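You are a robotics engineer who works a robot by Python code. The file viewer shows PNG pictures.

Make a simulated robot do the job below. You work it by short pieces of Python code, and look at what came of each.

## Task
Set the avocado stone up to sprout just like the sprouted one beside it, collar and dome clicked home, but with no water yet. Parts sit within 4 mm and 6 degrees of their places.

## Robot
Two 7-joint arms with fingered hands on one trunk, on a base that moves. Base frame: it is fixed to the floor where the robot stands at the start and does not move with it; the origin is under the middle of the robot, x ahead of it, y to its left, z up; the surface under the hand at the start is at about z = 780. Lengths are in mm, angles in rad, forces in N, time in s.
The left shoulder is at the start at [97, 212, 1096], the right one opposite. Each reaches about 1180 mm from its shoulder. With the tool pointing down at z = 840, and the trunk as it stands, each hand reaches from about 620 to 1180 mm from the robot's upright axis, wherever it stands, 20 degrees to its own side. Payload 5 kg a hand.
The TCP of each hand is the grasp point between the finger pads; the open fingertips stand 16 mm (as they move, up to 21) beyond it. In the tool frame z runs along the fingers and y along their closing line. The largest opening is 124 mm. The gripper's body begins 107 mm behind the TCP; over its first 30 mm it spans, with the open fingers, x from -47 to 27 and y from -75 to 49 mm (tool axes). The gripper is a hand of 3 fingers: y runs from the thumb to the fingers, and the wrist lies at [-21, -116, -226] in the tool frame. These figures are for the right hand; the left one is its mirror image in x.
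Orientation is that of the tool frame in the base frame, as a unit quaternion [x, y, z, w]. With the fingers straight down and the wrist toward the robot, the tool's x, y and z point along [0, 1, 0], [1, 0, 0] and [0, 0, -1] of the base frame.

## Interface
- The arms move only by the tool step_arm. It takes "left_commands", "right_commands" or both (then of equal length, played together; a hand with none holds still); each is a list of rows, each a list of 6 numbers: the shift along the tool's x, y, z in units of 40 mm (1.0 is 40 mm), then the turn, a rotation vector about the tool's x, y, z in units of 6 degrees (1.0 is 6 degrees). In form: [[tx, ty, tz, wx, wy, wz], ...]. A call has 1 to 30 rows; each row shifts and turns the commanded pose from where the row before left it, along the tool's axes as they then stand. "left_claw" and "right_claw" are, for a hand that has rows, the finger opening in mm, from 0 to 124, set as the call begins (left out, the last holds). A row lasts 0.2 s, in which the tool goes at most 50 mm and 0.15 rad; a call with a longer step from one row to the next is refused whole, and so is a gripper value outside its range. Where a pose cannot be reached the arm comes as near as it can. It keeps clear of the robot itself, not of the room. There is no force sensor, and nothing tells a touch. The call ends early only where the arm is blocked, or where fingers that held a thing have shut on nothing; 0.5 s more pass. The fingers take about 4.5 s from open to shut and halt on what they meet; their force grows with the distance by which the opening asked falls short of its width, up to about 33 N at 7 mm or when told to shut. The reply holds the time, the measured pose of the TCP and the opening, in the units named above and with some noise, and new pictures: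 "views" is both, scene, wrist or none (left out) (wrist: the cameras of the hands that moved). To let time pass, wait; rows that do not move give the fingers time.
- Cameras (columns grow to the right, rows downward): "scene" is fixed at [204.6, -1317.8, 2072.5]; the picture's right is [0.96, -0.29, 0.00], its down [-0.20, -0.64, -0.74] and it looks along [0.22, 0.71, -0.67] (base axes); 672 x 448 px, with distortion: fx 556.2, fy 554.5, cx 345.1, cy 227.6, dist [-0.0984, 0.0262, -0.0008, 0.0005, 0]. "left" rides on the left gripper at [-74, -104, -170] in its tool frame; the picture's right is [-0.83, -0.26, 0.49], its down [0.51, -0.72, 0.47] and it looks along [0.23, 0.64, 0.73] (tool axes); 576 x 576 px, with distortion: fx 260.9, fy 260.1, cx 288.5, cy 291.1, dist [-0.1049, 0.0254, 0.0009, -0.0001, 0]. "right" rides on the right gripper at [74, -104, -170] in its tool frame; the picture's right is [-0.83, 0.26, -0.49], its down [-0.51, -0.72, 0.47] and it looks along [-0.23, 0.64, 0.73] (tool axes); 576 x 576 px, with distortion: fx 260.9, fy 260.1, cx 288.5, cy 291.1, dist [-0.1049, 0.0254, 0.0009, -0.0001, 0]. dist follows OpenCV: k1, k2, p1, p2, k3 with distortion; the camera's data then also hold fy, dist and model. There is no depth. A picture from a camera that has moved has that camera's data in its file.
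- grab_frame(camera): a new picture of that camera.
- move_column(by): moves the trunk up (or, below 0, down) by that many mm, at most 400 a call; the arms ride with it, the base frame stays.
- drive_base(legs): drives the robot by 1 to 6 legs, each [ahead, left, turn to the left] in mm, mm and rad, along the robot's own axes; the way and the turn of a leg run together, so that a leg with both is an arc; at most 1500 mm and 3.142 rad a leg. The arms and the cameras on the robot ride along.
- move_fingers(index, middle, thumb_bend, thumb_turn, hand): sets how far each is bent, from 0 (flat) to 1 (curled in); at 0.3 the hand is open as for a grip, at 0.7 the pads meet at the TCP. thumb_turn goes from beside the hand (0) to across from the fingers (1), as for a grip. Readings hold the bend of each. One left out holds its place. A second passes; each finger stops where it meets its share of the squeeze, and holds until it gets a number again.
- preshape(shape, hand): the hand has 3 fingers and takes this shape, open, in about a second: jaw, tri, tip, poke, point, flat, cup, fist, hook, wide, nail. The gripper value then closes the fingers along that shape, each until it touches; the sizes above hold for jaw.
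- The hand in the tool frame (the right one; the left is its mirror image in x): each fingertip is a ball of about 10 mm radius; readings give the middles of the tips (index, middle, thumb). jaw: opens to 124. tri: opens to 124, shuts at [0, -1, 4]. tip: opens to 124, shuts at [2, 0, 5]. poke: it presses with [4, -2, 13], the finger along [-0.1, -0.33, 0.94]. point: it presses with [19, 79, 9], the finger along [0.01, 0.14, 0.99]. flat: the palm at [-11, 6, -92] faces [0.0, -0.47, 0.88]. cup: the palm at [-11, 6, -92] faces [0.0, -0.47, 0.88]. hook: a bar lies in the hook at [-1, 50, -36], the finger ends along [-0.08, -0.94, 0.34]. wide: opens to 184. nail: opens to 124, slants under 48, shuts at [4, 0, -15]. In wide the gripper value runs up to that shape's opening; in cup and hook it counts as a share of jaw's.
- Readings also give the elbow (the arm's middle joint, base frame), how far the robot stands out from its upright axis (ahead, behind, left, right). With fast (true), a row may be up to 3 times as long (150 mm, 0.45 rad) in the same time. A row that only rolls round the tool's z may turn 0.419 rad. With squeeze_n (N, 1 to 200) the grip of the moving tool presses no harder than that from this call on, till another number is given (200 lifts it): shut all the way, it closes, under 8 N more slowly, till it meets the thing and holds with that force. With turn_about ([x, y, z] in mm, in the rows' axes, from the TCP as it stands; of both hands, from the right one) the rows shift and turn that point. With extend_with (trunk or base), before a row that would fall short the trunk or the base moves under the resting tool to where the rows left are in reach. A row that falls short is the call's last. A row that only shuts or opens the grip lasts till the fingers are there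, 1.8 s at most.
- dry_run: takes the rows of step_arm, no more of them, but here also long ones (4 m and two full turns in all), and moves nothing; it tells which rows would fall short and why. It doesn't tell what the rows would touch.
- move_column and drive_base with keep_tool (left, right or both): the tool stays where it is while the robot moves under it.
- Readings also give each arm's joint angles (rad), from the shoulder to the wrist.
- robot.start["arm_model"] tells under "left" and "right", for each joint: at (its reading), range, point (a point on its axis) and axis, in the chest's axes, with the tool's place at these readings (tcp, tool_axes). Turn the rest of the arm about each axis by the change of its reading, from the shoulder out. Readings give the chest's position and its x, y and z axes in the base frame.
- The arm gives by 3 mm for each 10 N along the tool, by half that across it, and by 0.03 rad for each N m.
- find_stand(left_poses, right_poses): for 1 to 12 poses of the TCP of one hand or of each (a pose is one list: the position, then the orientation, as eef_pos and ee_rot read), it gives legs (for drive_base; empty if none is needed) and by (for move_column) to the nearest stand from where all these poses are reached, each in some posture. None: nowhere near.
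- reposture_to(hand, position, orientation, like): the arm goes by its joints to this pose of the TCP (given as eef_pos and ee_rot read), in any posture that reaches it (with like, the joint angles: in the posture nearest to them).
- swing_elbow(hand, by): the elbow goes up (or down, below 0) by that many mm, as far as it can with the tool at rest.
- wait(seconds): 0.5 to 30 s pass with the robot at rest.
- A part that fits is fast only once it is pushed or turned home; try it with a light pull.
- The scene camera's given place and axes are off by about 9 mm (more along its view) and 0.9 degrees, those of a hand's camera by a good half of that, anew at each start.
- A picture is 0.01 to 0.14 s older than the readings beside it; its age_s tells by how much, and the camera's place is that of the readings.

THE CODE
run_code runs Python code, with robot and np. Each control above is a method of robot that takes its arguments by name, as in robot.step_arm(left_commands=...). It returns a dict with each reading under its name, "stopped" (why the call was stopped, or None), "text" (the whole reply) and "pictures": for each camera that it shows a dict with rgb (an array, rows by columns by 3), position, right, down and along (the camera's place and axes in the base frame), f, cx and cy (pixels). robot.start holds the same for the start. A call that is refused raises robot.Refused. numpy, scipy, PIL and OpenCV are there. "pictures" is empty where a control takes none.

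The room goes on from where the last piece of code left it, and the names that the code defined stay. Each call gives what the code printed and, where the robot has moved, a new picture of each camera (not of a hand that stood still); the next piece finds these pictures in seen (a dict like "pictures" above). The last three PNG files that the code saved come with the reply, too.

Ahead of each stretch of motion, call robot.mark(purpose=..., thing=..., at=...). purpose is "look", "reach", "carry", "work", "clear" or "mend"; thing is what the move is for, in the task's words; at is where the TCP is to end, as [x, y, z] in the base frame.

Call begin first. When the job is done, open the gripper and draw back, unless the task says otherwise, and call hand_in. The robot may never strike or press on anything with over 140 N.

Request:
begin()

```text
The code runs in /workdir/runs/start0.
time: 0.0
left_eef_pos: [803.1, 120.0, 1027.3]
left_ee_rot: [0.707, 0.707, 0.0, -0.001]
left_width: 124.0
left_shape: jaw
left_bend: [0.3, 0.3, 0.3, 0.97]
left_fingertips: [[-9.5, 70.8, 3.7], [16.7, 71.9, 5.0], [0.1, -71.7, 2.3]]
left_joint angles: [1.724, 0.386, -0.527, 1.841, 0.602, -2.011, 0.653]
left_elbow: [514.0, 376.6, 920.6]
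right_eef_pos: [586.4, -477.0, 982.1]
right_ee_rot: [0.707, 0.707, 0.0, 0.0]
right_width: 123.6
right_shape: jaw
right_bend: [0.3, 0.3, 0.3, 0.97]
right_fingertips: [[8.4, 71.0, 3.8], [-15.8, 71.5, 5.4], [0.8, -72.5, 1.6]]
right_joint angles: [0.438, 1.391, 0.578, 2.196, 1.318, -1.433, 0.524]
right_elbow: [112.3, -689.8, 1024.9]
trunk travel left (down, up): [-285.0, 279.0]
robot x, y, heading: [-1.9, -0.1, 0.002]
stands out: [899.0, 296.0, 463.0, 772.0]
chest position: [81.3, 0.2, 1108.0]
chest axes: [[0.8122, 0.0, -0.5834], [0.0, 1.0, 0.0], [0.5834, 0.0, 0.8122]]
at 0 s; pictures: scene, right, left
```

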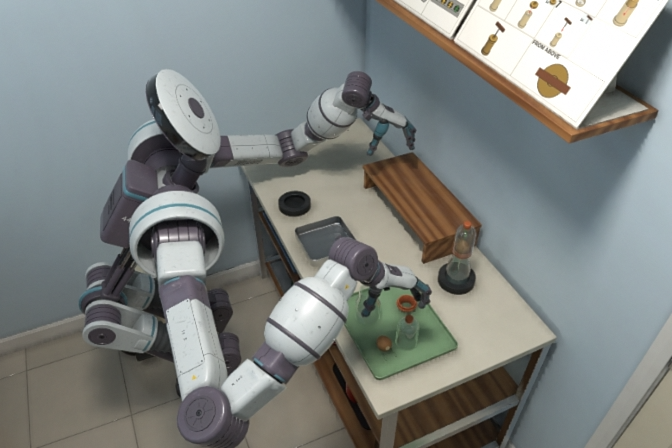

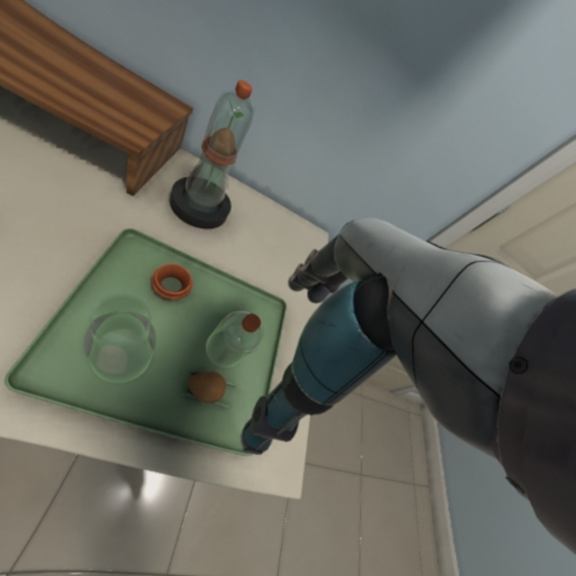

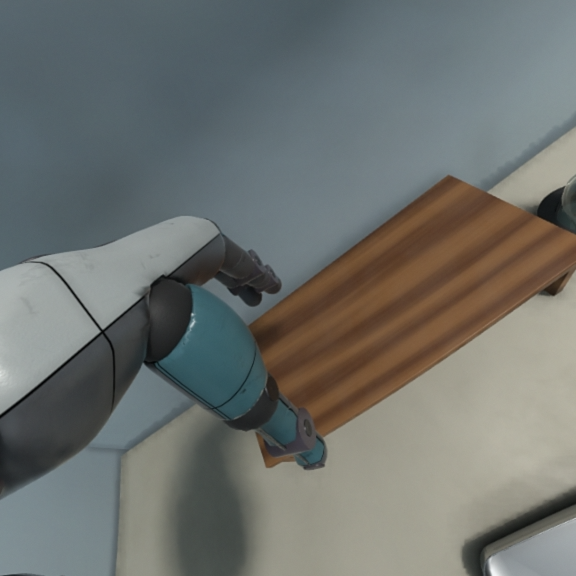

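```python
from PIL import Image
import cv2, os
print(robot.start.keys())
P=robot.start['pictures']
for k,v in P.items():
    print(k,{a:b for a,b in v.items() if a!='rgb'})
def crop(pic,box,s,name):
    im=Image.fromarray(np.asarray(pic['rgb']).astype(np.uint8)).crop(box)
    im=im.resize((int(im.width*s),int(im.height*s)),Image.BICUBIC); im.save(name)
crop(P['scene'],(330,200,510,390),6,'a.png')
crop(P['right'],(0,200,310,470),4,'b.png')
crop(P['right'],(150,70,290,240),7,'c.png')
print(robot.start['arm_model'])
```

```text
dict_keys(['stopped', 'text', 'time', 'left_eef_pos', 'left_ee_rot', 'left_width', 'left_shape', 'left_bend', 'left_fingertips', 'left_joint angles', 'left_elbow', 'right_eef_pos', 'right_ee_rot', 'right_width', 'right_shape', 'right_bend', 'right_fingertips', 'right_joint angles', 'right_elbow', 'trunk travel left (down, up)', 'robot x, y, heading', 'stands out', 'chest position', 'chest axes', 'pictures', 'arm_model'])
scene {'position': array([  204.6, -1317.8,  2072.5]), 'right': array([ 0.9555, -0.2949,  0.    ]), 'down': array([-0.1984, -0.643 , -0.7397]), 'along': array([ 0.2181,  0.7068, -0.673 ]), 'f': 556.2, 'cx': 345.1, 'cy': 227.6, 'fy': 554.5, 'dist': array([-0.0984,  0.0262, -0.0008,  0.0005,  0.    ]), 'model': 'radial', 'age_s': 0.028}
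right {'position': array([ 483.7, -402.8, 1150.8]), 'right': array([ 0.2621, -0.8295,  0.4932]), 'down': array([-0.7205, -0.5082, -0.4719]), 'along': array([ 0.642 , -0.2317, -0.7308]), 'f': 260.9, 'cx': 288.5, 'cy': 291.1, 'fy': 260.1, 'dist': array([-1.049e-01,  2.540e-02,  9.000e-04, -1.000e-04,  0.000e+00]), 'model': 'radial', 'age_s': 0.046}
left {'position': array([ 700.9,   45.5, 1198.5]), 'right': array([-0.2601, -0.8305, -0.4926]), 'down': array([-0.7224,  0.5059, -0.4715]), 'along': array([ 0.6407,  0.2332, -0.7315]), 'f': 260.9, 'cx': 288.5, 'cy': 291.1, 'fy': 260.1, 'dist': array([-1.049e-01,  2.540e-02,  9.000e-04, -1.000e-04,  0.000e+00]), 'model': 'radial', 'age_s': 0.03}
{'left': {'at': [1.72456, 0.38554, -0.52709, 1.8408, 0.60284, -2.0101, 0.6524], 'range': [[-1.15192, 2.96706], [-0.40143, 2.56563], [-2.56563, 2.56563], [0.03491, 2.51327], [-2.86234, 2.86234], [-2.00713, 2.00713], [-3.00197, 3.00197]], 'point': [[20.0, 127.9, 0.0], [20.0, 211.7, 0.0], [151.4, 265.7, 20.4], [460.0, 374.9, 99.6], [465.1, 305.8, 227.9], [407.6, 140.8, 472.1], [460.1, 140.8, 455.7]], 'axis': [[0.0, -1.0, 0.0], [-0.1531, 0.0, 0.9882], [-0.9157, -0.376, -0.1419], [0.3982, -0.8009, -0.4473], [0.1917, 0.5495, -0.8132], [-0.1806, -0.7946, -0.5796], [-0.9546, -0.0002, 0.2978]], 'slides': [False, False, False, False, False, False, False], 'tcp': [633.2, 119.4, 356.4], 'tool_axes': [[-0.0002, 1.0, -0.0001], [0.8123, 0.0002, 0.5832], [0.5832, 0.0001, -0.8123]]}, 'right': {'at': [0.4386, 1.39085, 0.57735, 2.19493, 1.31737, -1.43239, 0.52377], 'range': [[-1.15192, 2.96706], [-0.40143, 2.56563], [-2.56563, 2.56563], [0.03491, 2.51327], [-2.86234, 2.86234], [-2.00713, 2.00713], [-3.00197, 3.00197]], 'point': [[20.0, -128.0, 0.0], [20.0, -211.7, 0.0], [30.9, -352.9, -23.3], [75.4, -685.9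, -47.3], [143.3, -646.6, 75.6], [259.3, -497.7, 309.2], [311.8, -497.7, 292.9]], 'axis': [[0.0, -1.0, 0.0], [-0.9053, 0.0, -0.4247], [0.076, -0.9839, -0.162], [-0.8442, -0.1499, 0.5146], [0.3861, 0.4957, 0.7779], [0.1482, -0.8657, 0.4781], [0.955, -0.0003, -0.2965]], 'slides': [False, False, False, False, False, False, False], 'tcp': [485.0, -476.5, 193.8], 'tool_axes': [[0.0001, 1.0, -0.0006], [0.8116, 0.0003, 0.5843], [0.5843, -0.0006, -0.8116]]}}
at 0 s; pictures: a.png, b.png, c.png
```

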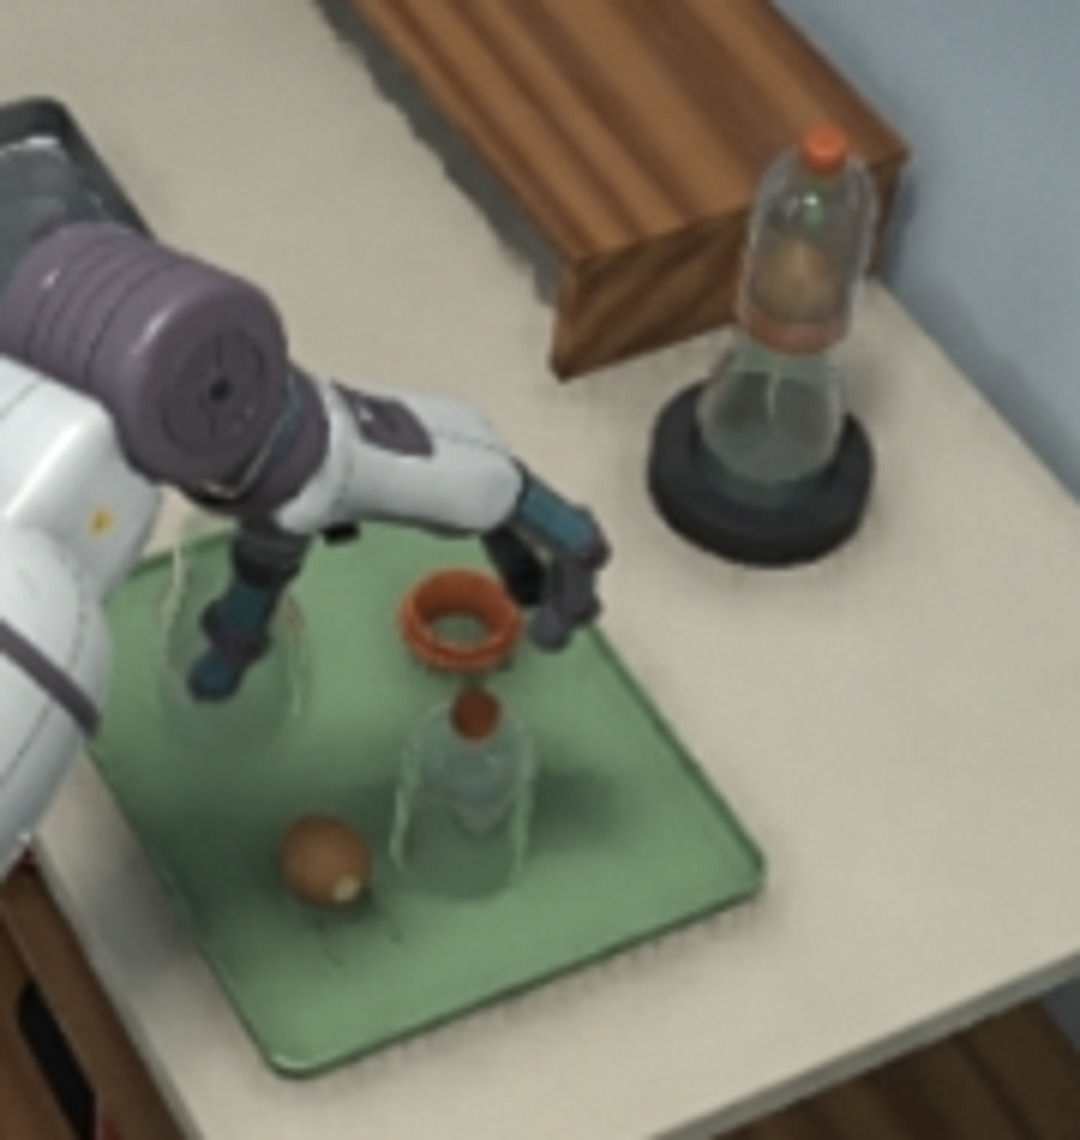

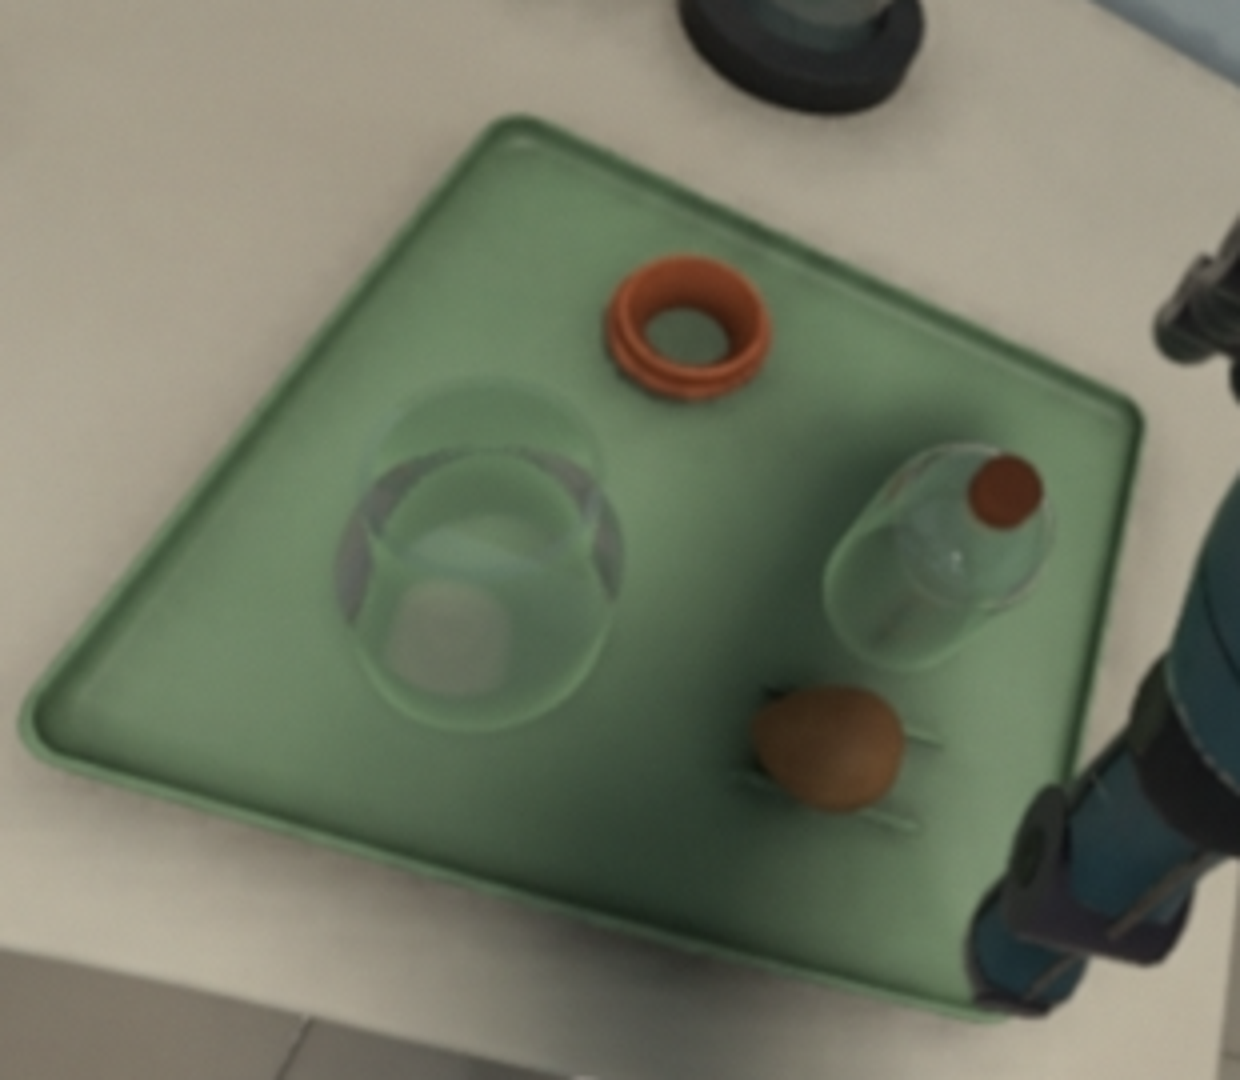

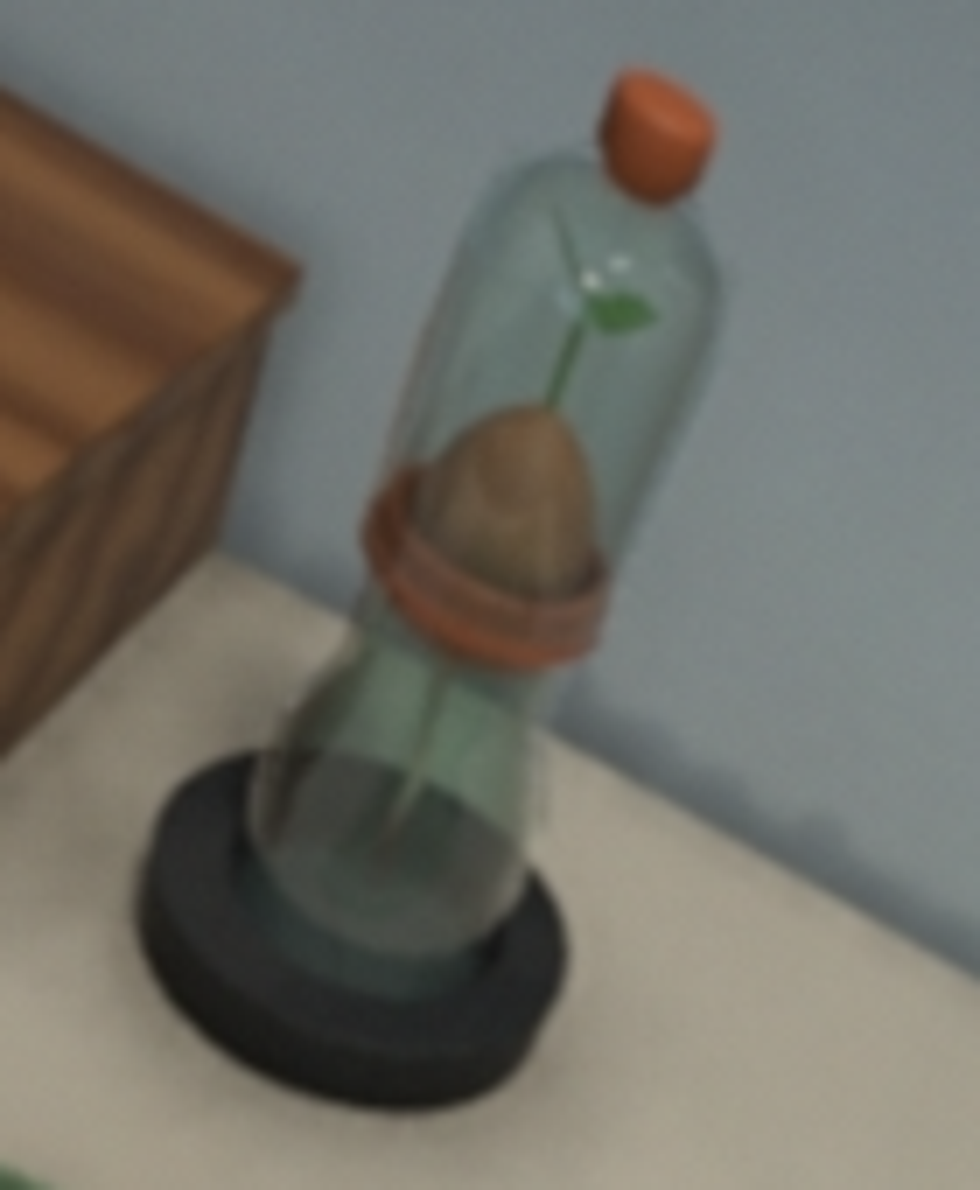

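```python
def avg(cam,n=8):
    ims=[]
    for i in range(n):
        r=robot.grab_frame(camera=cam); p=r['pictures'][cam]; ims.append(np.asarray(p['rgb']).astype(float))
    p=dict(p); p['rgb']=np.mean(ims,0); return p
S0=avg('scene'); R0=avg('right'); L0=avg('left')
crop(S0,(370,0,672,150),4.5,'a.png')
crop(S0,(230,130,430,300),6,'b.png')
crop(S0,(0,0,672,448),2,'c.png')
print(robot.grab_frame(camera='scene')['text'])
```

```text
taken
at 0 s; pictures: a.png, b.png, c.png
```

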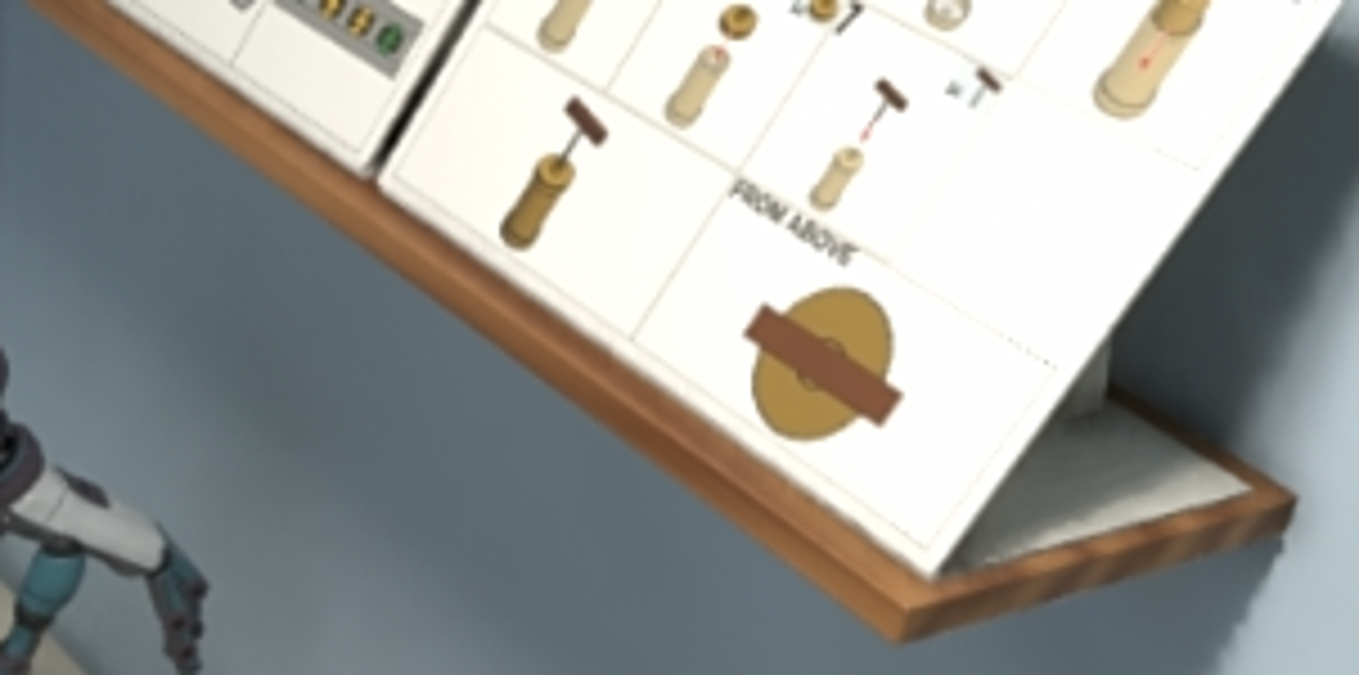

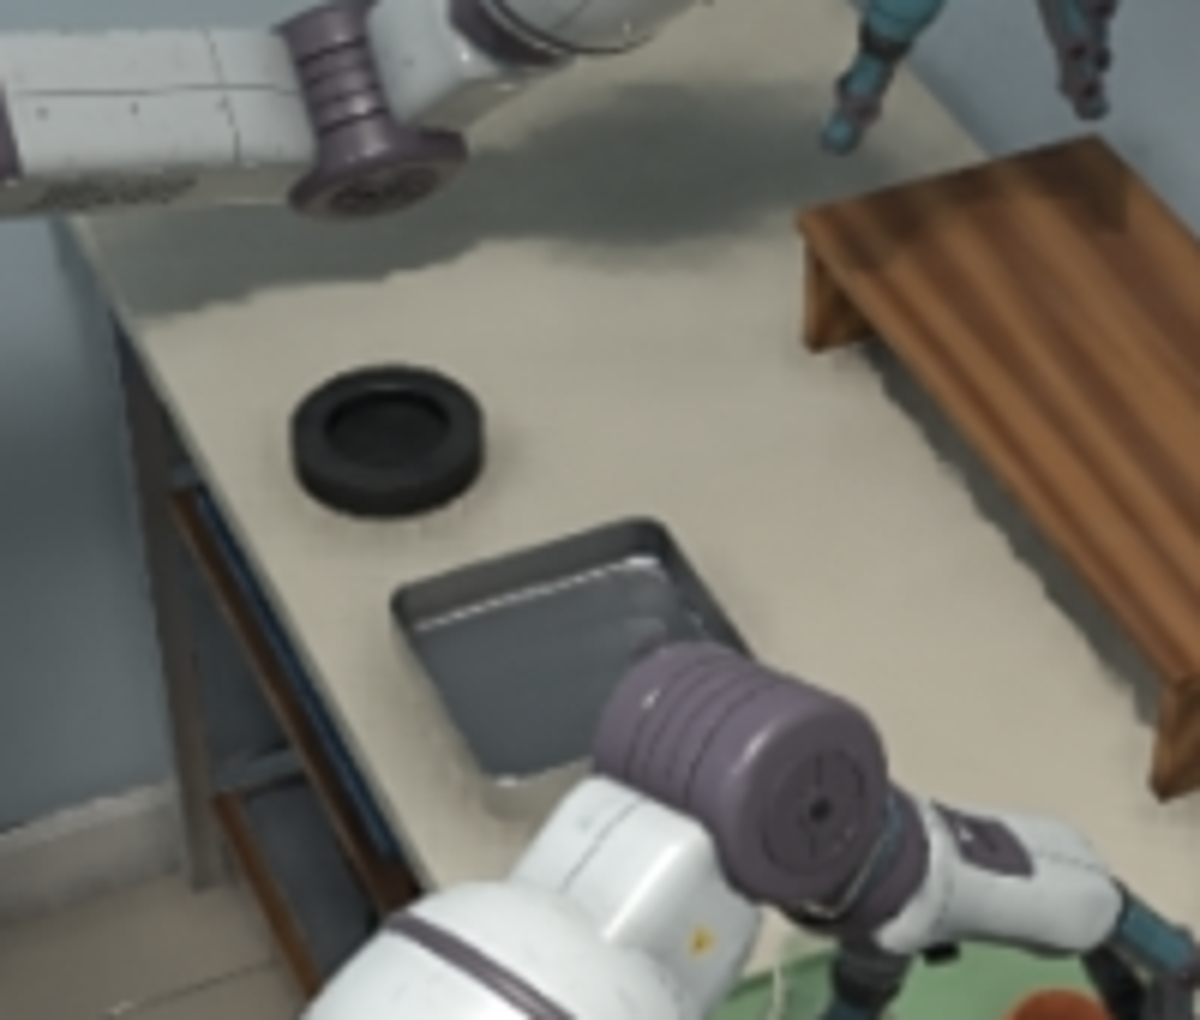

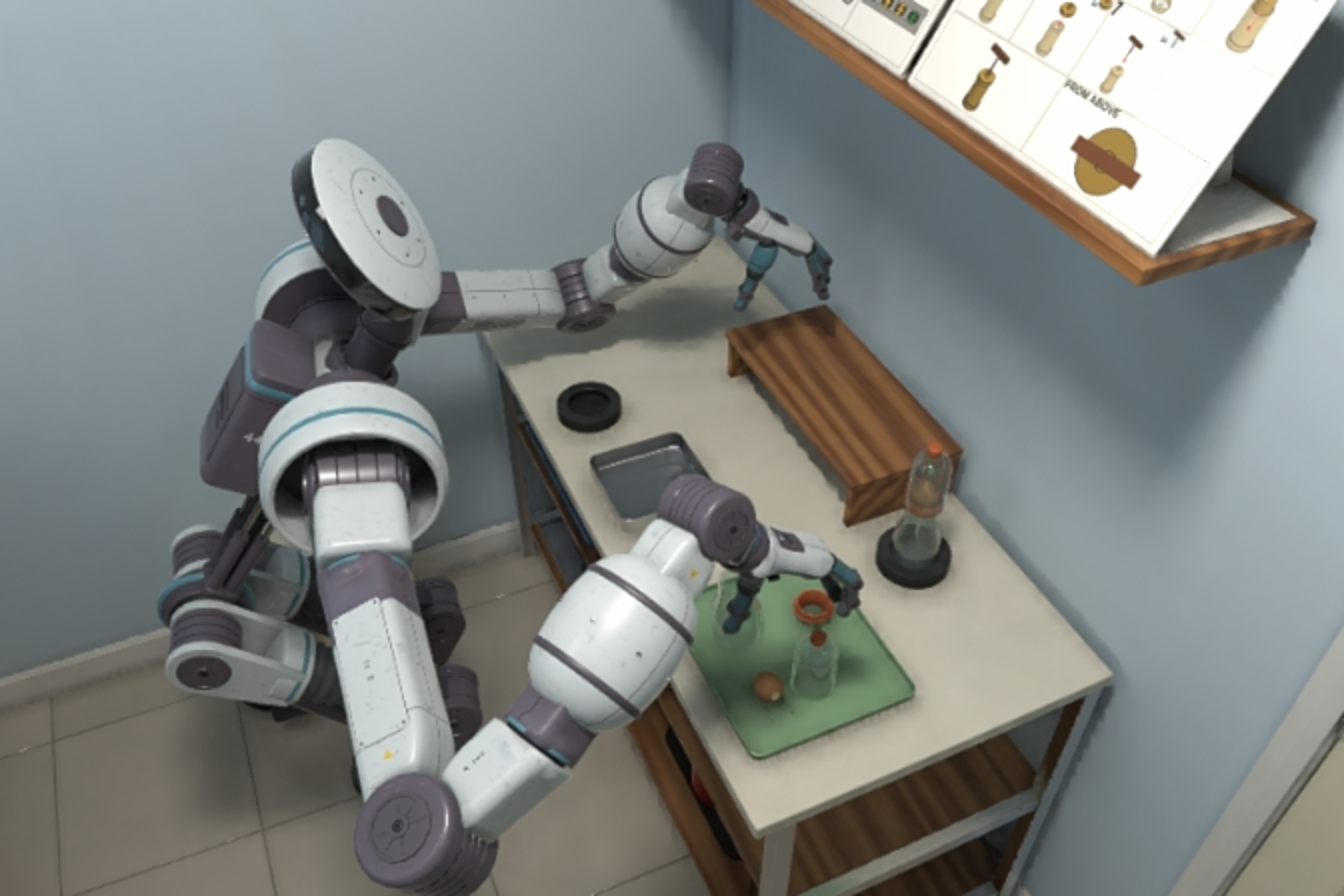

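```python
from scipy.spatial.transform import Rotation as Rot
from scipy.optimize import least_squares
def Kmat(p): return np.array([[p['f'],0,p['cx']],[0,p['fy'],p['cy']],[0,0,1.]])
def Rcam(p):
    M=np.array([p['right'],p['down'],p['along']]); u,s,vt=np.linalg.svd(M); return u@vt
def ray(p,uv):
    n=cv2.undistortPointsIter(np.array([[uv]],float),Kmat(p),np.array(p['dist']),None,None,(cv2.TERM_CRITERIA_COUNT|cv2.TERM_CRITERIA_EPS,100,1e-9))[0,0]
    d=Rcam(p).T@np.array([n[0],n[1],1]); return np.array(p['position'],float),d/np.linalg.norm(d)
def proj(p,X):
    X=np.atleast_2d(X).astype(float); c=(X-p['position'])@Rcam(p).T
    x=c[:,0]/c[:,2]; y=c[:,1]/c[:,2]; k1,k2,p1,p2,k3=p['dist']; r2=x*x+y*y; g=1+k1*r2+k2*r2*r2
    return np.stack([p['f']*(x*g+2*p1*x*y+p2*(r2+2*x*x))+p['cx'],p['fy']*(y*g+p1*(r2+2*y*y)+2*p2*x*y)+p['cy']],1)
def onz(p,uv,z):
    o,d=ray(p,uv); return o+d*(z-o[2])/d[2]
def tri(*obs):
    A=np.zeros((3,3));b=np.zeros(3);rs=[ray(p,uv) for p,uv in obs]
    for o,d in rs:
        M=np.eye(3)-np.outer(d,d);A+=M;b+=M@o
    X=np.linalg.solve(A,b); return X.round(1),[round(float(np.linalg.norm(np.cross(X-o,d))),1) for o,d in rs]
def un(box,s,u,v): return (box[0]+u/s-0.5,box[1]+v/s-0.5)
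sa=lambda u,v:un((330,200),6,u,v); rb=lambda u,v:un((0,200),4,u,v); rc=lambda u,v:un((150,70),7,u,v); sb=lambda u,v:un((230,130),6,u,v)
print('model knob top',tri((S0,sa(825,143)),(R0,rc(668,103))))
print('dome knob top',tri((S0,sa(477,707)),(R0,rb(1008,488))))
print('collar top',tri((S0,sa(462,609)),(R0,rb(690,314))))
print('stone',tri((S0,sa(324,860)),(R0,rb(834,748))))
print('tray corner',tri((S0,sa(762,875)),(R0,rb(1140,405))))
print('riser foot',tri((S0,sa(562,380)),(R0,(131,195))))
print('riser corner',tri((S0,sa(908,152)),(R0,rc(303,268)),))
print('table corner',tri((S0,(380,416.5)),(R0,(300,498)),))
print('table corner2',tri((S0,(556,338)),(R0,(329,233)),))
print('stand', onz(S0,sb(388,424),805), onz(S0,sb(388,424),800))
print('model stand',tri((S0,sa(760,460)),(R0,rc(355,905))))
crop(R0,(60,250,280,430),6,'a.png')
crop(R0,(150,70,290,240),7,'b.png')
crop(S0,(340,210,490,370),8,'c.png')
```

```text
model knob top (array([ 889.9, -286.1, 1010. ]), [1.2, 1.2])
dome knob top (array([ 652.1, -458.9,  873.7]), [0.0, 0.0])
collar top (array([ 701.6, -335.6,  786.7]), [0.8, 0.8])
stone (array([ 583.2, -458.1,  783.9]), [0.2, 0.2])
tray corner (array([ 782.8, -521.2,  776. ]), [3.3, 3.3])
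riser foot (array([ 823.5, -181.1,  762.9]), [1.0, 1.0])
riser corner (array([1022.8, -166.6,  866.4]), [1.5, 1.5])
table corner (array([ 501.6, -654.9,  753.3]), [1.9, 1.9])
table corner2 (array([1078. , -578.7,  762.6]), [3.3, 3.3])
stand [484.154325   207.35020823 805.        ] [485.2571034  213.36657986 800.        ]
model stand (array([ 892. , -282.4,  782.2]), [1.9, 1.9])
at 0 s; pictures: a.png, b.png, c.png
```

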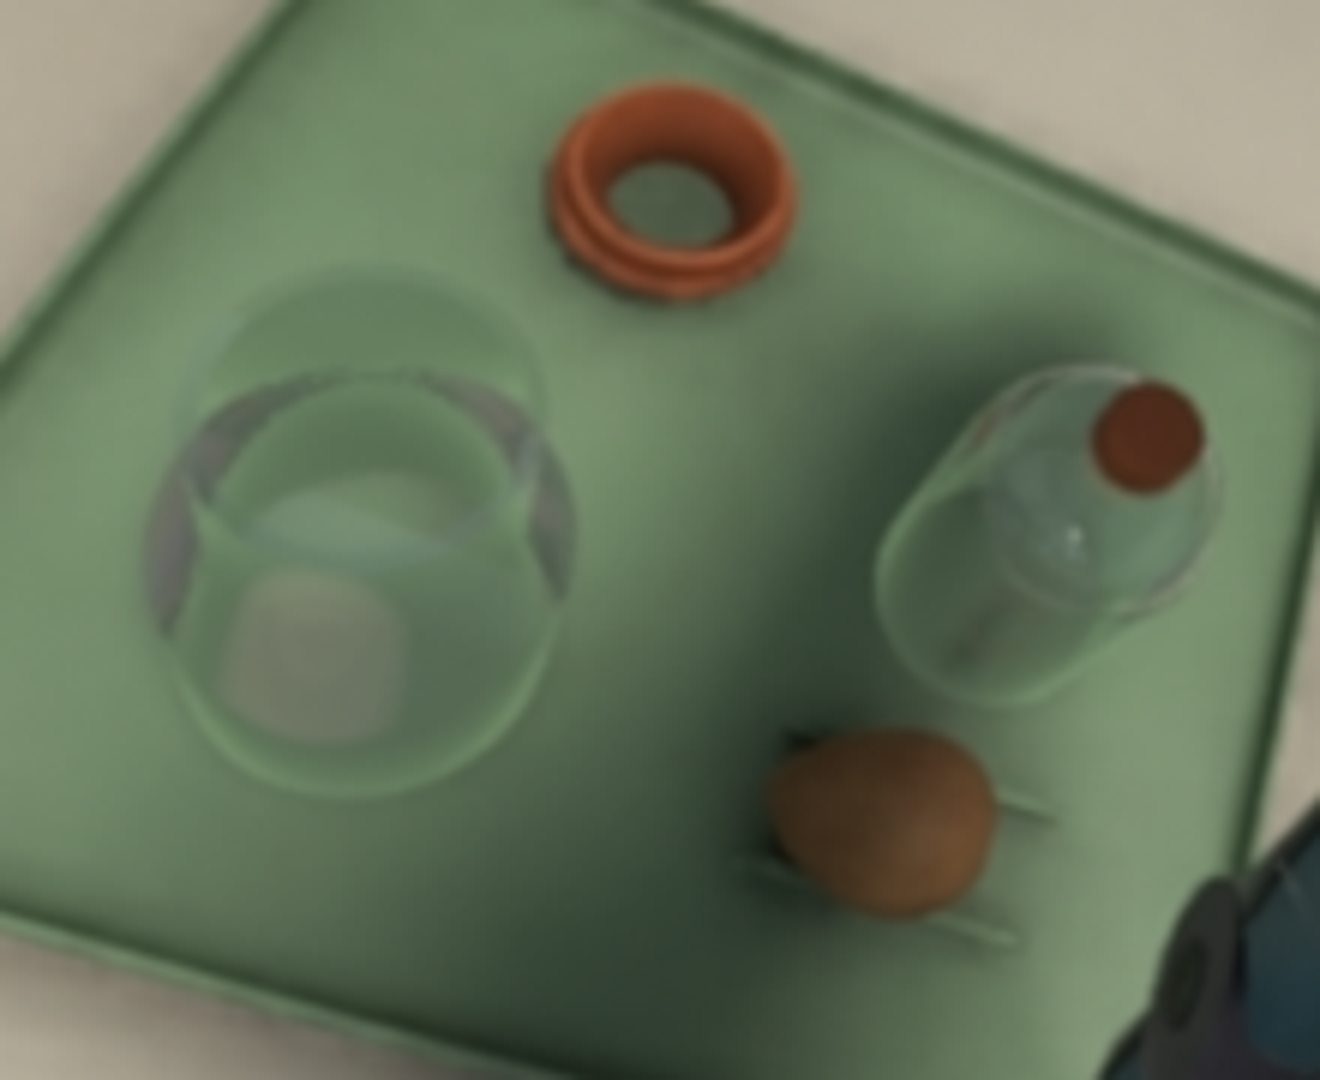

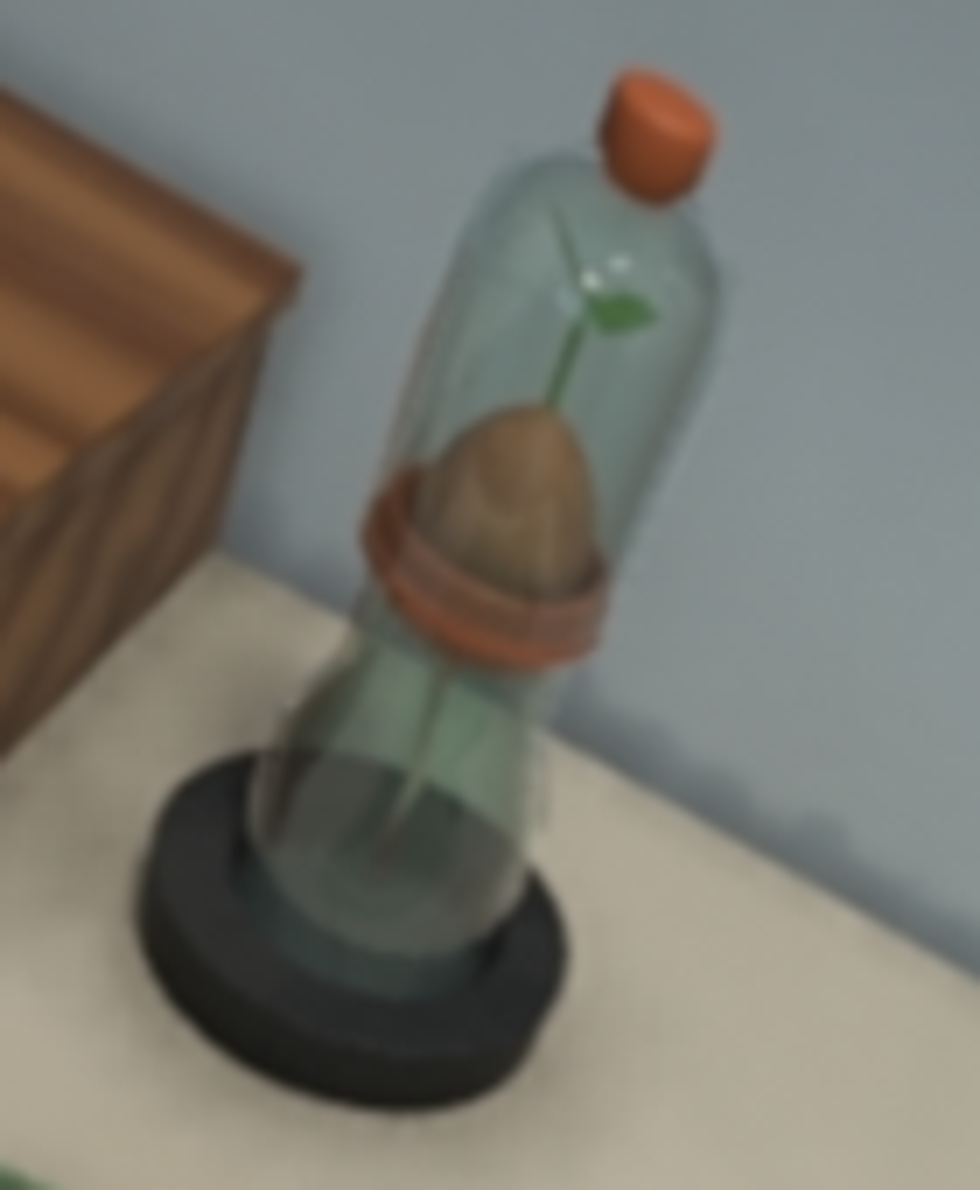

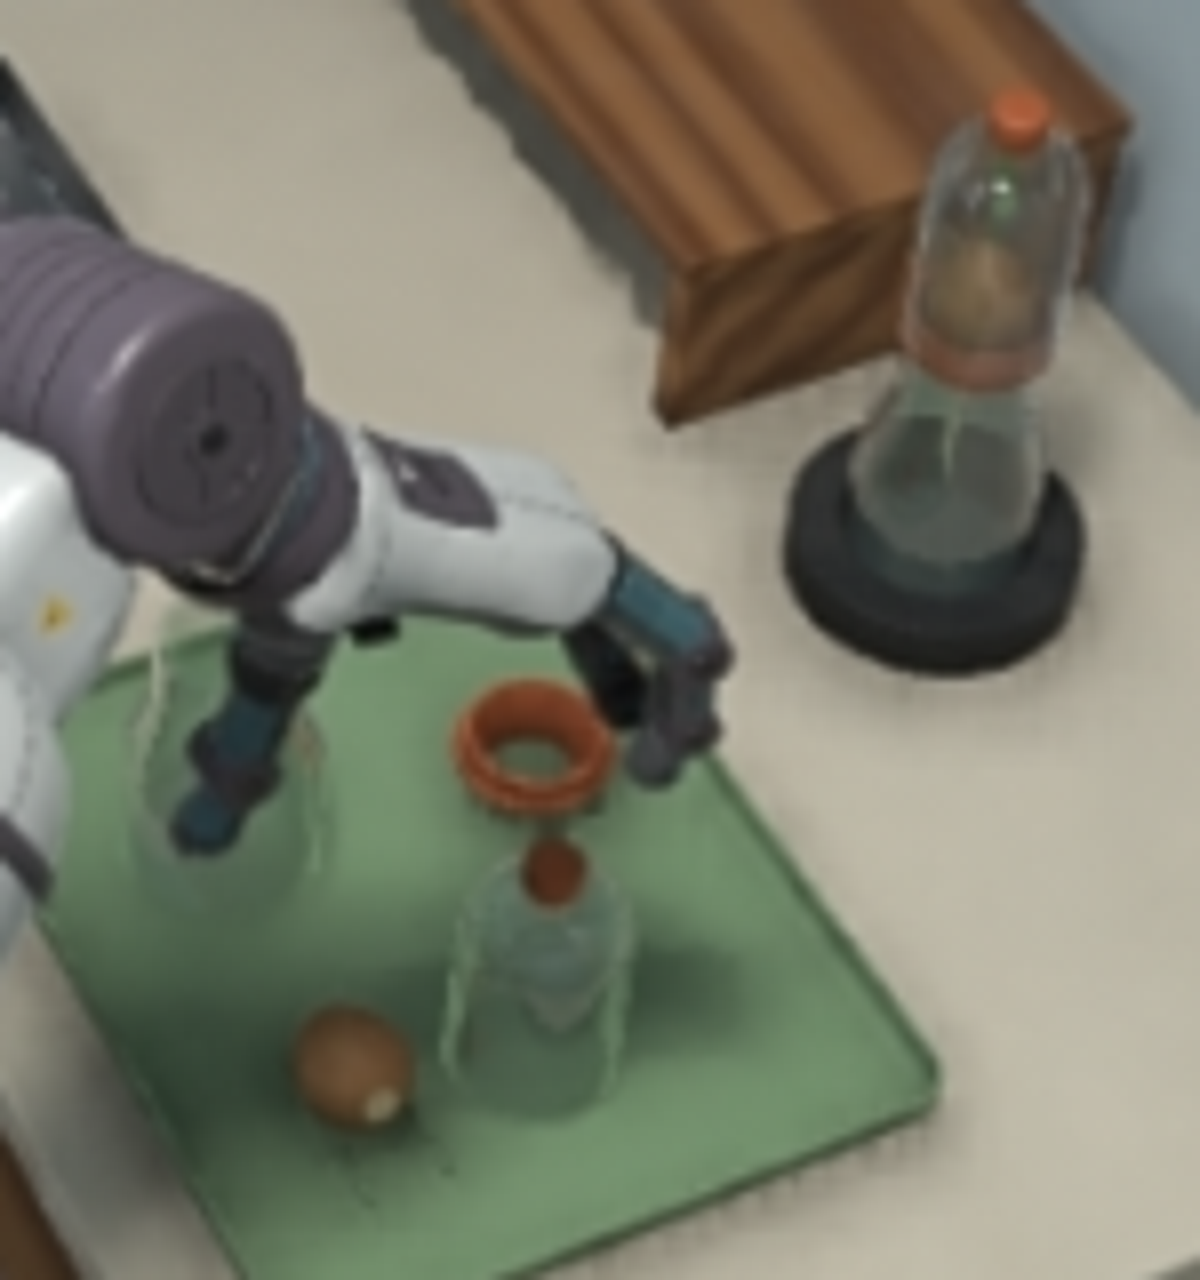

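```python
def circ(p,pts,z):
    Q=np.array([onz(p,uv,z)[:2] for uv in pts])
    f=least_squares(lambda a:np.linalg.norm(Q-a[:2],axis=1)-a[2],[*Q.mean(0),30]); return f.x.round(1),round(float(np.std(f.fun)),2)
ra=lambda u,v:un((60,250),6,u,v)
rim=[ra(*a) for a in [(360,262),(250,297),(177,410),(548,410),(490,300),(350,570),(470,540),(240,545)]]
for z in (860,870,880,890): print('rim',z,circ(R0,rim,z))
bulb=[ra(*a) for a in [(142,560),(577,540),(165,650),(545,660),(350,797),(230,757),(480,750),(370,372),(220,420),(520,415)]]
for z in (780,790,800,810): print('bulb',z,circ(R0,bulb,z))
col=[ra(*a) for a in [(668,82),(600,110),(568,170),(600,235),(680,266),(760,238),(789,180),(755,112)]]
print('collar top',circ(R0,col,787))
fl=[ra(*a) for a in [(550,190),(580,255),(680,298),(765,262),(798,200)]]
print('collar flange',circ(R0,fl,778))
ho=[ra(*a) for a in [(608,197),(665,163),(733,210),(715,178),(625,172)]]
print('collar hole',circ(R0,ho,767))
dm=[ra(*a) for a in [(875,585),(905,665),(1000,708),(1070,685),(890,530)]]
print('dome bottom',circ(R0,dm,767))
st=[sb(*a) for a in [(390,365),(320,385),(291,430),(485,425),(455,380)]]
for z in (785,790,800):print('stand',circ(S0,st,z))
st=[sb(*a) for a in [(390,387),(325,430),(452,424),(390,470)]]
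for z in (785,790,800):print('stand hole',circ(S0,st,z))
ms=[rc(*a) for a in [(140,900),(175,790),(240,755),(565,950),(535,880),(400,1050),(250,1010),(510,1025)]]
print('model stand',circ(R0,ms,787))
def onaxis(p,uv,xy):
    o,d=ray(p,uv); t=np.dot(np.array(xy)-o[:2],d[:2])/np.dot(d[:2],d[:2]); return (o+t*d).round(1)
for n,a in dict(tip=(545,405),collarL=(365,530),collarR=(603,630),knobbot=(648,175),domeL=(470,220),domeR=(718,310),bulbL=(250,790),bulbR=(535,870),neckL=(362,605),neckR=(548,690)).items(): print(n,onaxis(R0,rc(*a),(890,-285)))
for a in [(767,790),(997,830),(900,728),(895,920)]: print(onz(R0,ra(*a),786))
```

```text
rim 860 (array([ 585.4, -332.2,   29.3]), 0.31)
rim 870 (array([ 581.9, -334.6,   28.3]), 0.3)
rim 880 (array([ 578.4, -337.1,   27.3]), 0.29)
rim 890 (array([ 574.9, -339.5,   26.3]), 0.28)
bulb 780 (array([ 583.8, -333.8,   44.3]), 2.56)
bulb 790 (array([ 581.1, -335.6,   43.1]), 2.49)
bulb 800 (array([ 578.4, -337.5,   41.9]), 2.42)
bulb 810 (array([ 575.7, -339.3,   40.7]), 2.35)
collar top (array([ 703.1, -336.7,   27.1]), 0.67)
collar flange (array([ 702.9, -336.8,   30.7]), 0.67)
collar hole (array([ 702.2, -337.7,   16.4]), 0.35)
dome bottom (array([ 652.4, -459.4,   31.3]), 0.14)
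stand (array([488.1, 230.3,  58.8]), 0.29)
stand (array([487. , 224.3,  58.6]), 0.29)
stand (array([484.8, 212.3,  58.2]), 0.29)
stand hole (array([488. , 227.6,  39.1]), 0.6)
stand hole (array([486.9, 221.6,  38.9]), 0.6)
stand hole (array([484.7, 209.6,  38.6]), 0.6)
model stand (array([ 892.9, -281.4,   58.6]), 1.97)
tip [ 889.7 -284.1  942.7]
collarL [ 880.1 -258.   896.2]
collarR [ 896.2 -314.   899.4]
knobbot [ 890.5 -286.6  996.8]
domeL [ 880.6 -259.   972.1]
domeR [ 895.5 -309.   980.2]
bulbL [ 876.5 -250.3  812.9]
bulbR [ 897.3 -322.4  825.5]
neckL [ 881.9 -262.   877. ]
neckR [ 895.2 -307.7  877.1]
[ 577.40740587 -430.0579087   786.        ]
[ 591.44872307 -480.87022645  786.        ]
[ 602.75625781 -450.39070482  786.        ]
[ 564.16892625 -467.8131381   786.        ]
at 0 s; pictures: none, as the robot has not moved
```

```python
AM=robot.start['arm_model']
state=robot.start
def chest(st): return np.array(st['chest position'],float),np.array(st['chest axes'],float).T
def fk(hand,q,ch):
    m=AM[hand]; R=np.eye(3); t=np.zeros(3); pts=[]
    for i in range(7):
        p=np.array(m['point'][i]); a=np.array(m['axis'][i]); a=a/np.linalg.norm(a)
        pts.append(R@p+t)
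        Ri=Rot.from_rotvec(a*(q[i]-m['at'][i])).as_matrix()
        t=R@(p-Ri@p)+t; R=R@Ri
    c,C=ch
    return c+C@(R@np.array(m['tcp'])+t), C@R@np.array(m['tool_axes']).T, np.array([c+C@p for p in pts])
ch0=chest(state)
for h in ('left','right'):
    p,R,pts=fk(h,AM[h]['at'],ch0); print(p.round(1),R.round(3),pts.round(0))
R_down=np.array([[0,1,0],[1,0,0],[0,0,-1.]]).T
def Rz(d): return Rot.from_euler('z',d,degrees=True).as_matrix()
def Rx(d): return Rot.from_euler('x',d,degrees=True).as_matrix()
def Ry(d): return Rot.from_euler('y',d,degrees=True).as_matrix()
def ori(yaw,roll=0,pitch=0): return Rz(yaw)@Ry(pitch)@Rx(roll)@R_down
def pose(p,R): return [*map(float,p),*map(float,Rot.from_matrix(R).as_quat())]
LE=[pose((578,-337,865),ori(-40)),pose((703,-337,785),ori(-40)),pose((584,-458,790),ori(15,-45)),pose((488,230,865),ori(0)),pose((488,230,950),ori(0)),pose((488,230,915),ori(-40,45))]
RE=[pose((652,-459,865),ori(0)),pose((488,230,1000),ori(45)),pose((488,230,1080),ori(45))]
print('E',robot.find_stand(left_poses=LE,right_poses=RE)['text'])
for p in LE: print('L',p[:3],robot.find_stand(left_poses=[p])['text'])
for p in RE: print('R',p[:3],robot.find_stand(right_poses=[p])['text'])
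LB=[LE[0],LE[1],LE[3],LE[4],pose((652,-459,865),ori(-45)),pose((488,230,1000),ori(0)),pose((488,230,1080),ori(0))]
RB=[pose((584,-458,790),ori(15,-35)),pose((488,230,915),ori(-10,55))]
print('B',robot.find_stand(left_poses=LB,right_poses=RB)['text'])
# room
print('table far left front',onz(S0,(241,167),763),'back',onz(S0,(364,116),763),onz(L0,(122,453),763))
def onplane(p,uv,p0,n):
    o,d=ray(p,uv); return (o+d*np.dot(np.array(p0)-o,n)/np.dot(d,n)).round(0)
w=onplane(S0,(657,113),(1085,-579,763),(0.991,0.13,0)); print('shelf at wall',w,'front',onz(S0,(571,140),w[2]),onz(S0,(378,0),w[2]))
print('riser',[onz(S0,a,866).round(0) for a in [(364,166),(413,153),(481,225),(425,243)]])
print('steel',[onz(S0,a,790).round(0) for a in [(295,229),(339,216)]],onz(L0,(482,550),790))
```

```text
[ 803.5  119.6 1028.1] [[-0.  1. -0.]
 [ 1.  0.  0.]
 [ 0. -0. -1.]] [[  98.  128. 1096.]
 [  98.  212. 1096.]
 [ 216.  266. 1036.]
 [ 513.  375.  921.]
 [ 592.  306. 1022.]
 [ 688.  141. 1254.]
 [ 721.  141. 1210.]]
[ 588.3 -476.3  982.5] [[-0.     1.     0.001]
 [ 1.     0.    -0.001]
 [-0.001  0.001 -1.   ]] [[  98. -128. 1096.]
 [  98. -212. 1096.]
 [  93. -353. 1071.]
 [ 115. -686. 1026.]
 [ 242. -646. 1086.]
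 [ 472. -498. 1208.]
 [ 505. -498. 1164.]]
E legs: [[-150.0, -150.0, 0.0]]
by: -100.0
L [578.0, -337.0, 865.0] legs: []
by: 0.0
L [703.0, -337.0, 785.0] legs: []
by: 0.0
L [584.0, -458.0, 790.0] legs: []
by: 0.0
L [488.0, 230.0, 865.0] legs: []
by: 200.0
L [488.0, 230.0, 950.0] legs: [[-75.0, 0.0, 0.0]]
by: 0.0
L [488.0, 230.0, 915.0] legs: [[-150.0, -75.0, 0.0]]
by: 0.0
R [652.0, -459.0, 865.0] legs: []
by: 0.0
R [488.0, 230.0, 1000.0] legs: []
by: -100.0
R [488.0, 230.0, 1080.0] legs: []
by: -100.0
B legs: [[-75.0, -75.0, 0.0]]
by: -200.0
table far left front [337.82841009 525.13184484 763.        ] back [931.87741542 749.75476601 763.        ] [906.82093616 749.27012754 763.        ]
shelf at wall [1086. -589. 1515.] front [ 853.52090845 -625.37265942 1515.        ] [ 752.41759807  146.09402447 1515.        ]
riser [array([762., 251., 866.]), array([966., 277., 866.]), array([1022., -169.,  866.]), array([ 814., -193.,  866.])]
steel [array([454.,  73., 790.]), array([618.,  93., 790.])] [608.12487829  71.59586787 790.        ]
at 0 s; pictures: scene
```

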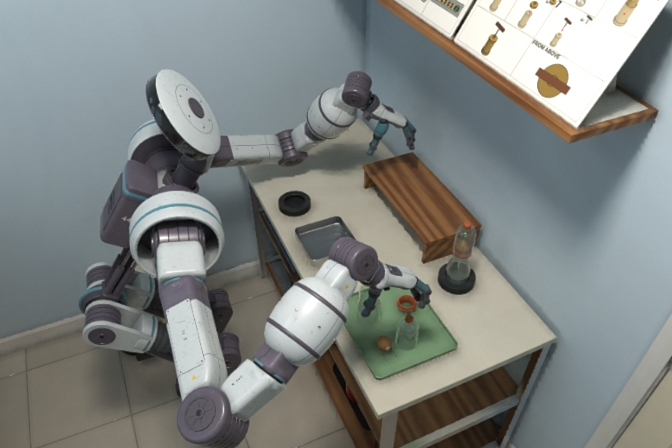

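```python
def ik(hand,p,R,ch,q0,w=0.002,elb=None):
    rg=np.array(AM[hand]['range']); q0=np.clip(q0,rg[:,0]+1e-3,rg[:,1]-1e-3)
    def f(q):
        pp,RR,pts=fk(hand,q,ch)
        e=[(pp-p)/100,Rot.from_matrix(RR@R.T).as_rotvec()*3,(q-q0)*w]
        if elb is not None: e.append([(pts[3][2]-elb)/1000])
        return np.concatenate(e)
    s=least_squares(f,q0,bounds=(rg[:,0],rg[:,1]),max_nfev=60)
    pp,RR,pts=fk(hand,s.x,ch)
    return s.x,np.linalg.norm(s.fun[:6])*100,pts[3],np.minimum(s.x-rg[:,0],rg[:,1]-s.x)
def interp(p0,R0_,p1,R1,n):
    rv=Rot.from_matrix(R0_.T@R1).as_rotvec()
    return [(np.array(p0)+(np.array(p1)-p0)*k/n,R0_@Rot.from_rotvec(rv*k/n).as_matrix()) for k in range(1,n+1)]
def sim(hand,seq,ch,q=None):
    q=np.array(AM[hand]['at'] if q is None else q); p,R,_=fk(hand,q,ch)
    for name,p1,R1 in seq:
        for pp,RR in interp(p,R,p1,R1,5): q,e,el,mg=ik(hand,pp,RR,ch,q,w=0.03)
        p,R=np.array(p1,float),R1
        print(hand,name,'err %.1f'%e,'elbow',el.round(0),'q',q.round(2),'margin %.2f j%d'%(mg.min(),mg.argmin()+1))
print(robot.dry_run(left_commands=[[-5,-3,3,0,0,0]]))
for sh in [(-150,-150,0),(-150,-150,200)]:
    ch=(ch0[0]+sh,ch0[1]); print(sh)
    sim('left',[('vase',(578,-337,865),ori(-40)),('stand',(488,230,865),ori(-20)),('collar',(703,-337,785),ori(-40)),('stand',(488,230,890),ori(-20)),('dome',(652,-459,865),ori(-45)),('stand',(488,230,1080),ori(-20)),('stone',(584,-458,790),ori(15,-45)),('stand',(488,230,915),ori(-60,45))],ch)
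    sim('right',[('dome',(652,-459,865),ori(0)),('stand',(488,230,1080),ori(50)),('stone',(584,-458,790),ori(15,-30)),('stand',(488,230,915),ori(-20,60))],ch)
```

```text
{'stopped': None, 'text': 'every row is in reach\nleft fingertips at the last pose, as now bent (base frame): [[754.0, -90.0, 904.0], [755.0, -65.0, 903.0], [611.0, -81.0, 906.0]]', 'every row is in reach': '', 'left fingertips at the last pose, as now bent (base frame)': [[754.0, -90.0, 904.0], [755.0, -65.0, 903.0], [611.0, -81.0, 906.0]], 'pictures': {}}
(-150, -150, 0)
left vase err 0.0 elbow [349.  81. 835.] q [ 1.57  0.1  -0.83  1.78  0.64 -1.65  0.4 ] margin 0.36 j6
left stand err 0.0 elbow [ 64. 441. 827.] q [ 0.91  0.91  0.09  2.17  1.08 -1.6   0.14] margin 0.34 j4
left collar err 0.0 elbow [344.  41. 827.] q [ 1.54  0.01 -0.74  1.39  0.56 -1.42  0.13] margin 0.41 j2
left stand err 0.0 elbow [100. 406. 799.] q [ 0.99  0.79  0.15  2.17  1.04 -1.76  0.1 ] margin 0.24 j6
left dome err 0.0 elbow [356. -51. 872.] q [ 1.64 -0.19 -0.76  1.34  0.54 -1.52  0.17] margin 0.21 j2
left stand err 0.0 elbow [208. 426. 924.] q [ 1.49  0.87 -0.01  2.06  1.24 -2.01  0.25] margin 0.00 j6
left stone err 0.0 elbow [204. -18. 699.] q [ 1.14 -0.11 -0.78  1.79 -0.04 -1.31  1.42] margin 0.29 j2
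left stand err 0.1 elbow [ -35.  541. 1120.] q [ 1.24  1.64 -0.66  2.39  0.93 -0.69 -0.22] margin 0.13 j4
right dome err 0.0 elbow [ 211. -724. 1268.] q [-0.28  2.24  0.66  1.88  1.23 -0.73  1.13] margin 0.33 j2
right stand err 233.6 elbow [ 349. -592. 1221.] q [-0.65  2.57  1.57  2.1   1.32 -0.71  0.9 ] margin 0.00 j2
right stone err 0.0 elbow [ 216. -759. 1105.] q [-0.87  2.09  1.25  2.13  0.63 -1.29  0.87] margin 0.28 j1
right stand err 194.5 elbow [ 359. -592. 1010.] q [-1.15  2.57  1.53  2.23  0.2  -0.89  2.66] margin 0.00 j1
(-150, -150, 200)
left vase err 0.0 elbow [279. 110. 953.] q [ 1.35  0.16 -0.95  1.68  0.49 -1.34  0.35] margin 0.56 j2
left stand err 0.0 elbow [   3.  509. 1131.] q [ 0.76  1.23 -0.4   2.06  0.97 -0.89  0.32] margin 0.45 j4
left collar err 0.0 elbow [310.  61. 982.] q [ 1.44  0.06 -0.93  1.2   0.57 -1.06  0.14] margin 0.46 j2
left stand err 0.0 elbow [   6.  514. 1148.] q [ 0.79  1.27 -0.4   2.09  1.   -0.91  0.33] margin 0.43 j4
left dome err 0.0 elbow [ 330.   -8. 1015.] q [ 1.52 -0.08 -1.    1.23  0.56 -1.17  0.22] margin 0.32 j2
left stand err 0.0 elbow [  47.  489. 1102.] q [ 0.93  1.11 -0.02  2.17  1.19 -1.44  0.24] margin 0.34 j4
left stone err 0.0 elbow [ 93. -41. 851.] q [ 0.88 -0.17 -0.67  1.54 -0.19 -0.89  1.28] margin 0.23 j2
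left stand err 0.0 elbow [  -6.  536. 1238.] q [ 0.96  1.48 -0.83  2.26  0.27 -0.54  0.11] margin 0.25 j4
right dome err 0.0 elbow [ 270. -711. 1359.] q [-0.67  2.27  0.72  1.78  0.77 -0.62  1.46] margin 0.29 j2
right stand err 231.5 elbow [ 366. -592. 1256.] q [-1.04  2.57  1.57  2.12  0.92 -0.71  0.93] margin 0.00 j2
right stone err 0.0 elbow [ 250. -725. 1218.] q [-1.15  2.21  1.14  1.93  0.31 -1.15  1.1 ] margin 0.00 j1
right stand err 225.0 elbow [ 356. -594. 1200.] q [-1.15  2.57  1.24  2.13 -0.04 -0.78  2.87] margin 0.00 j1
at 0 s; pictures: scene
```

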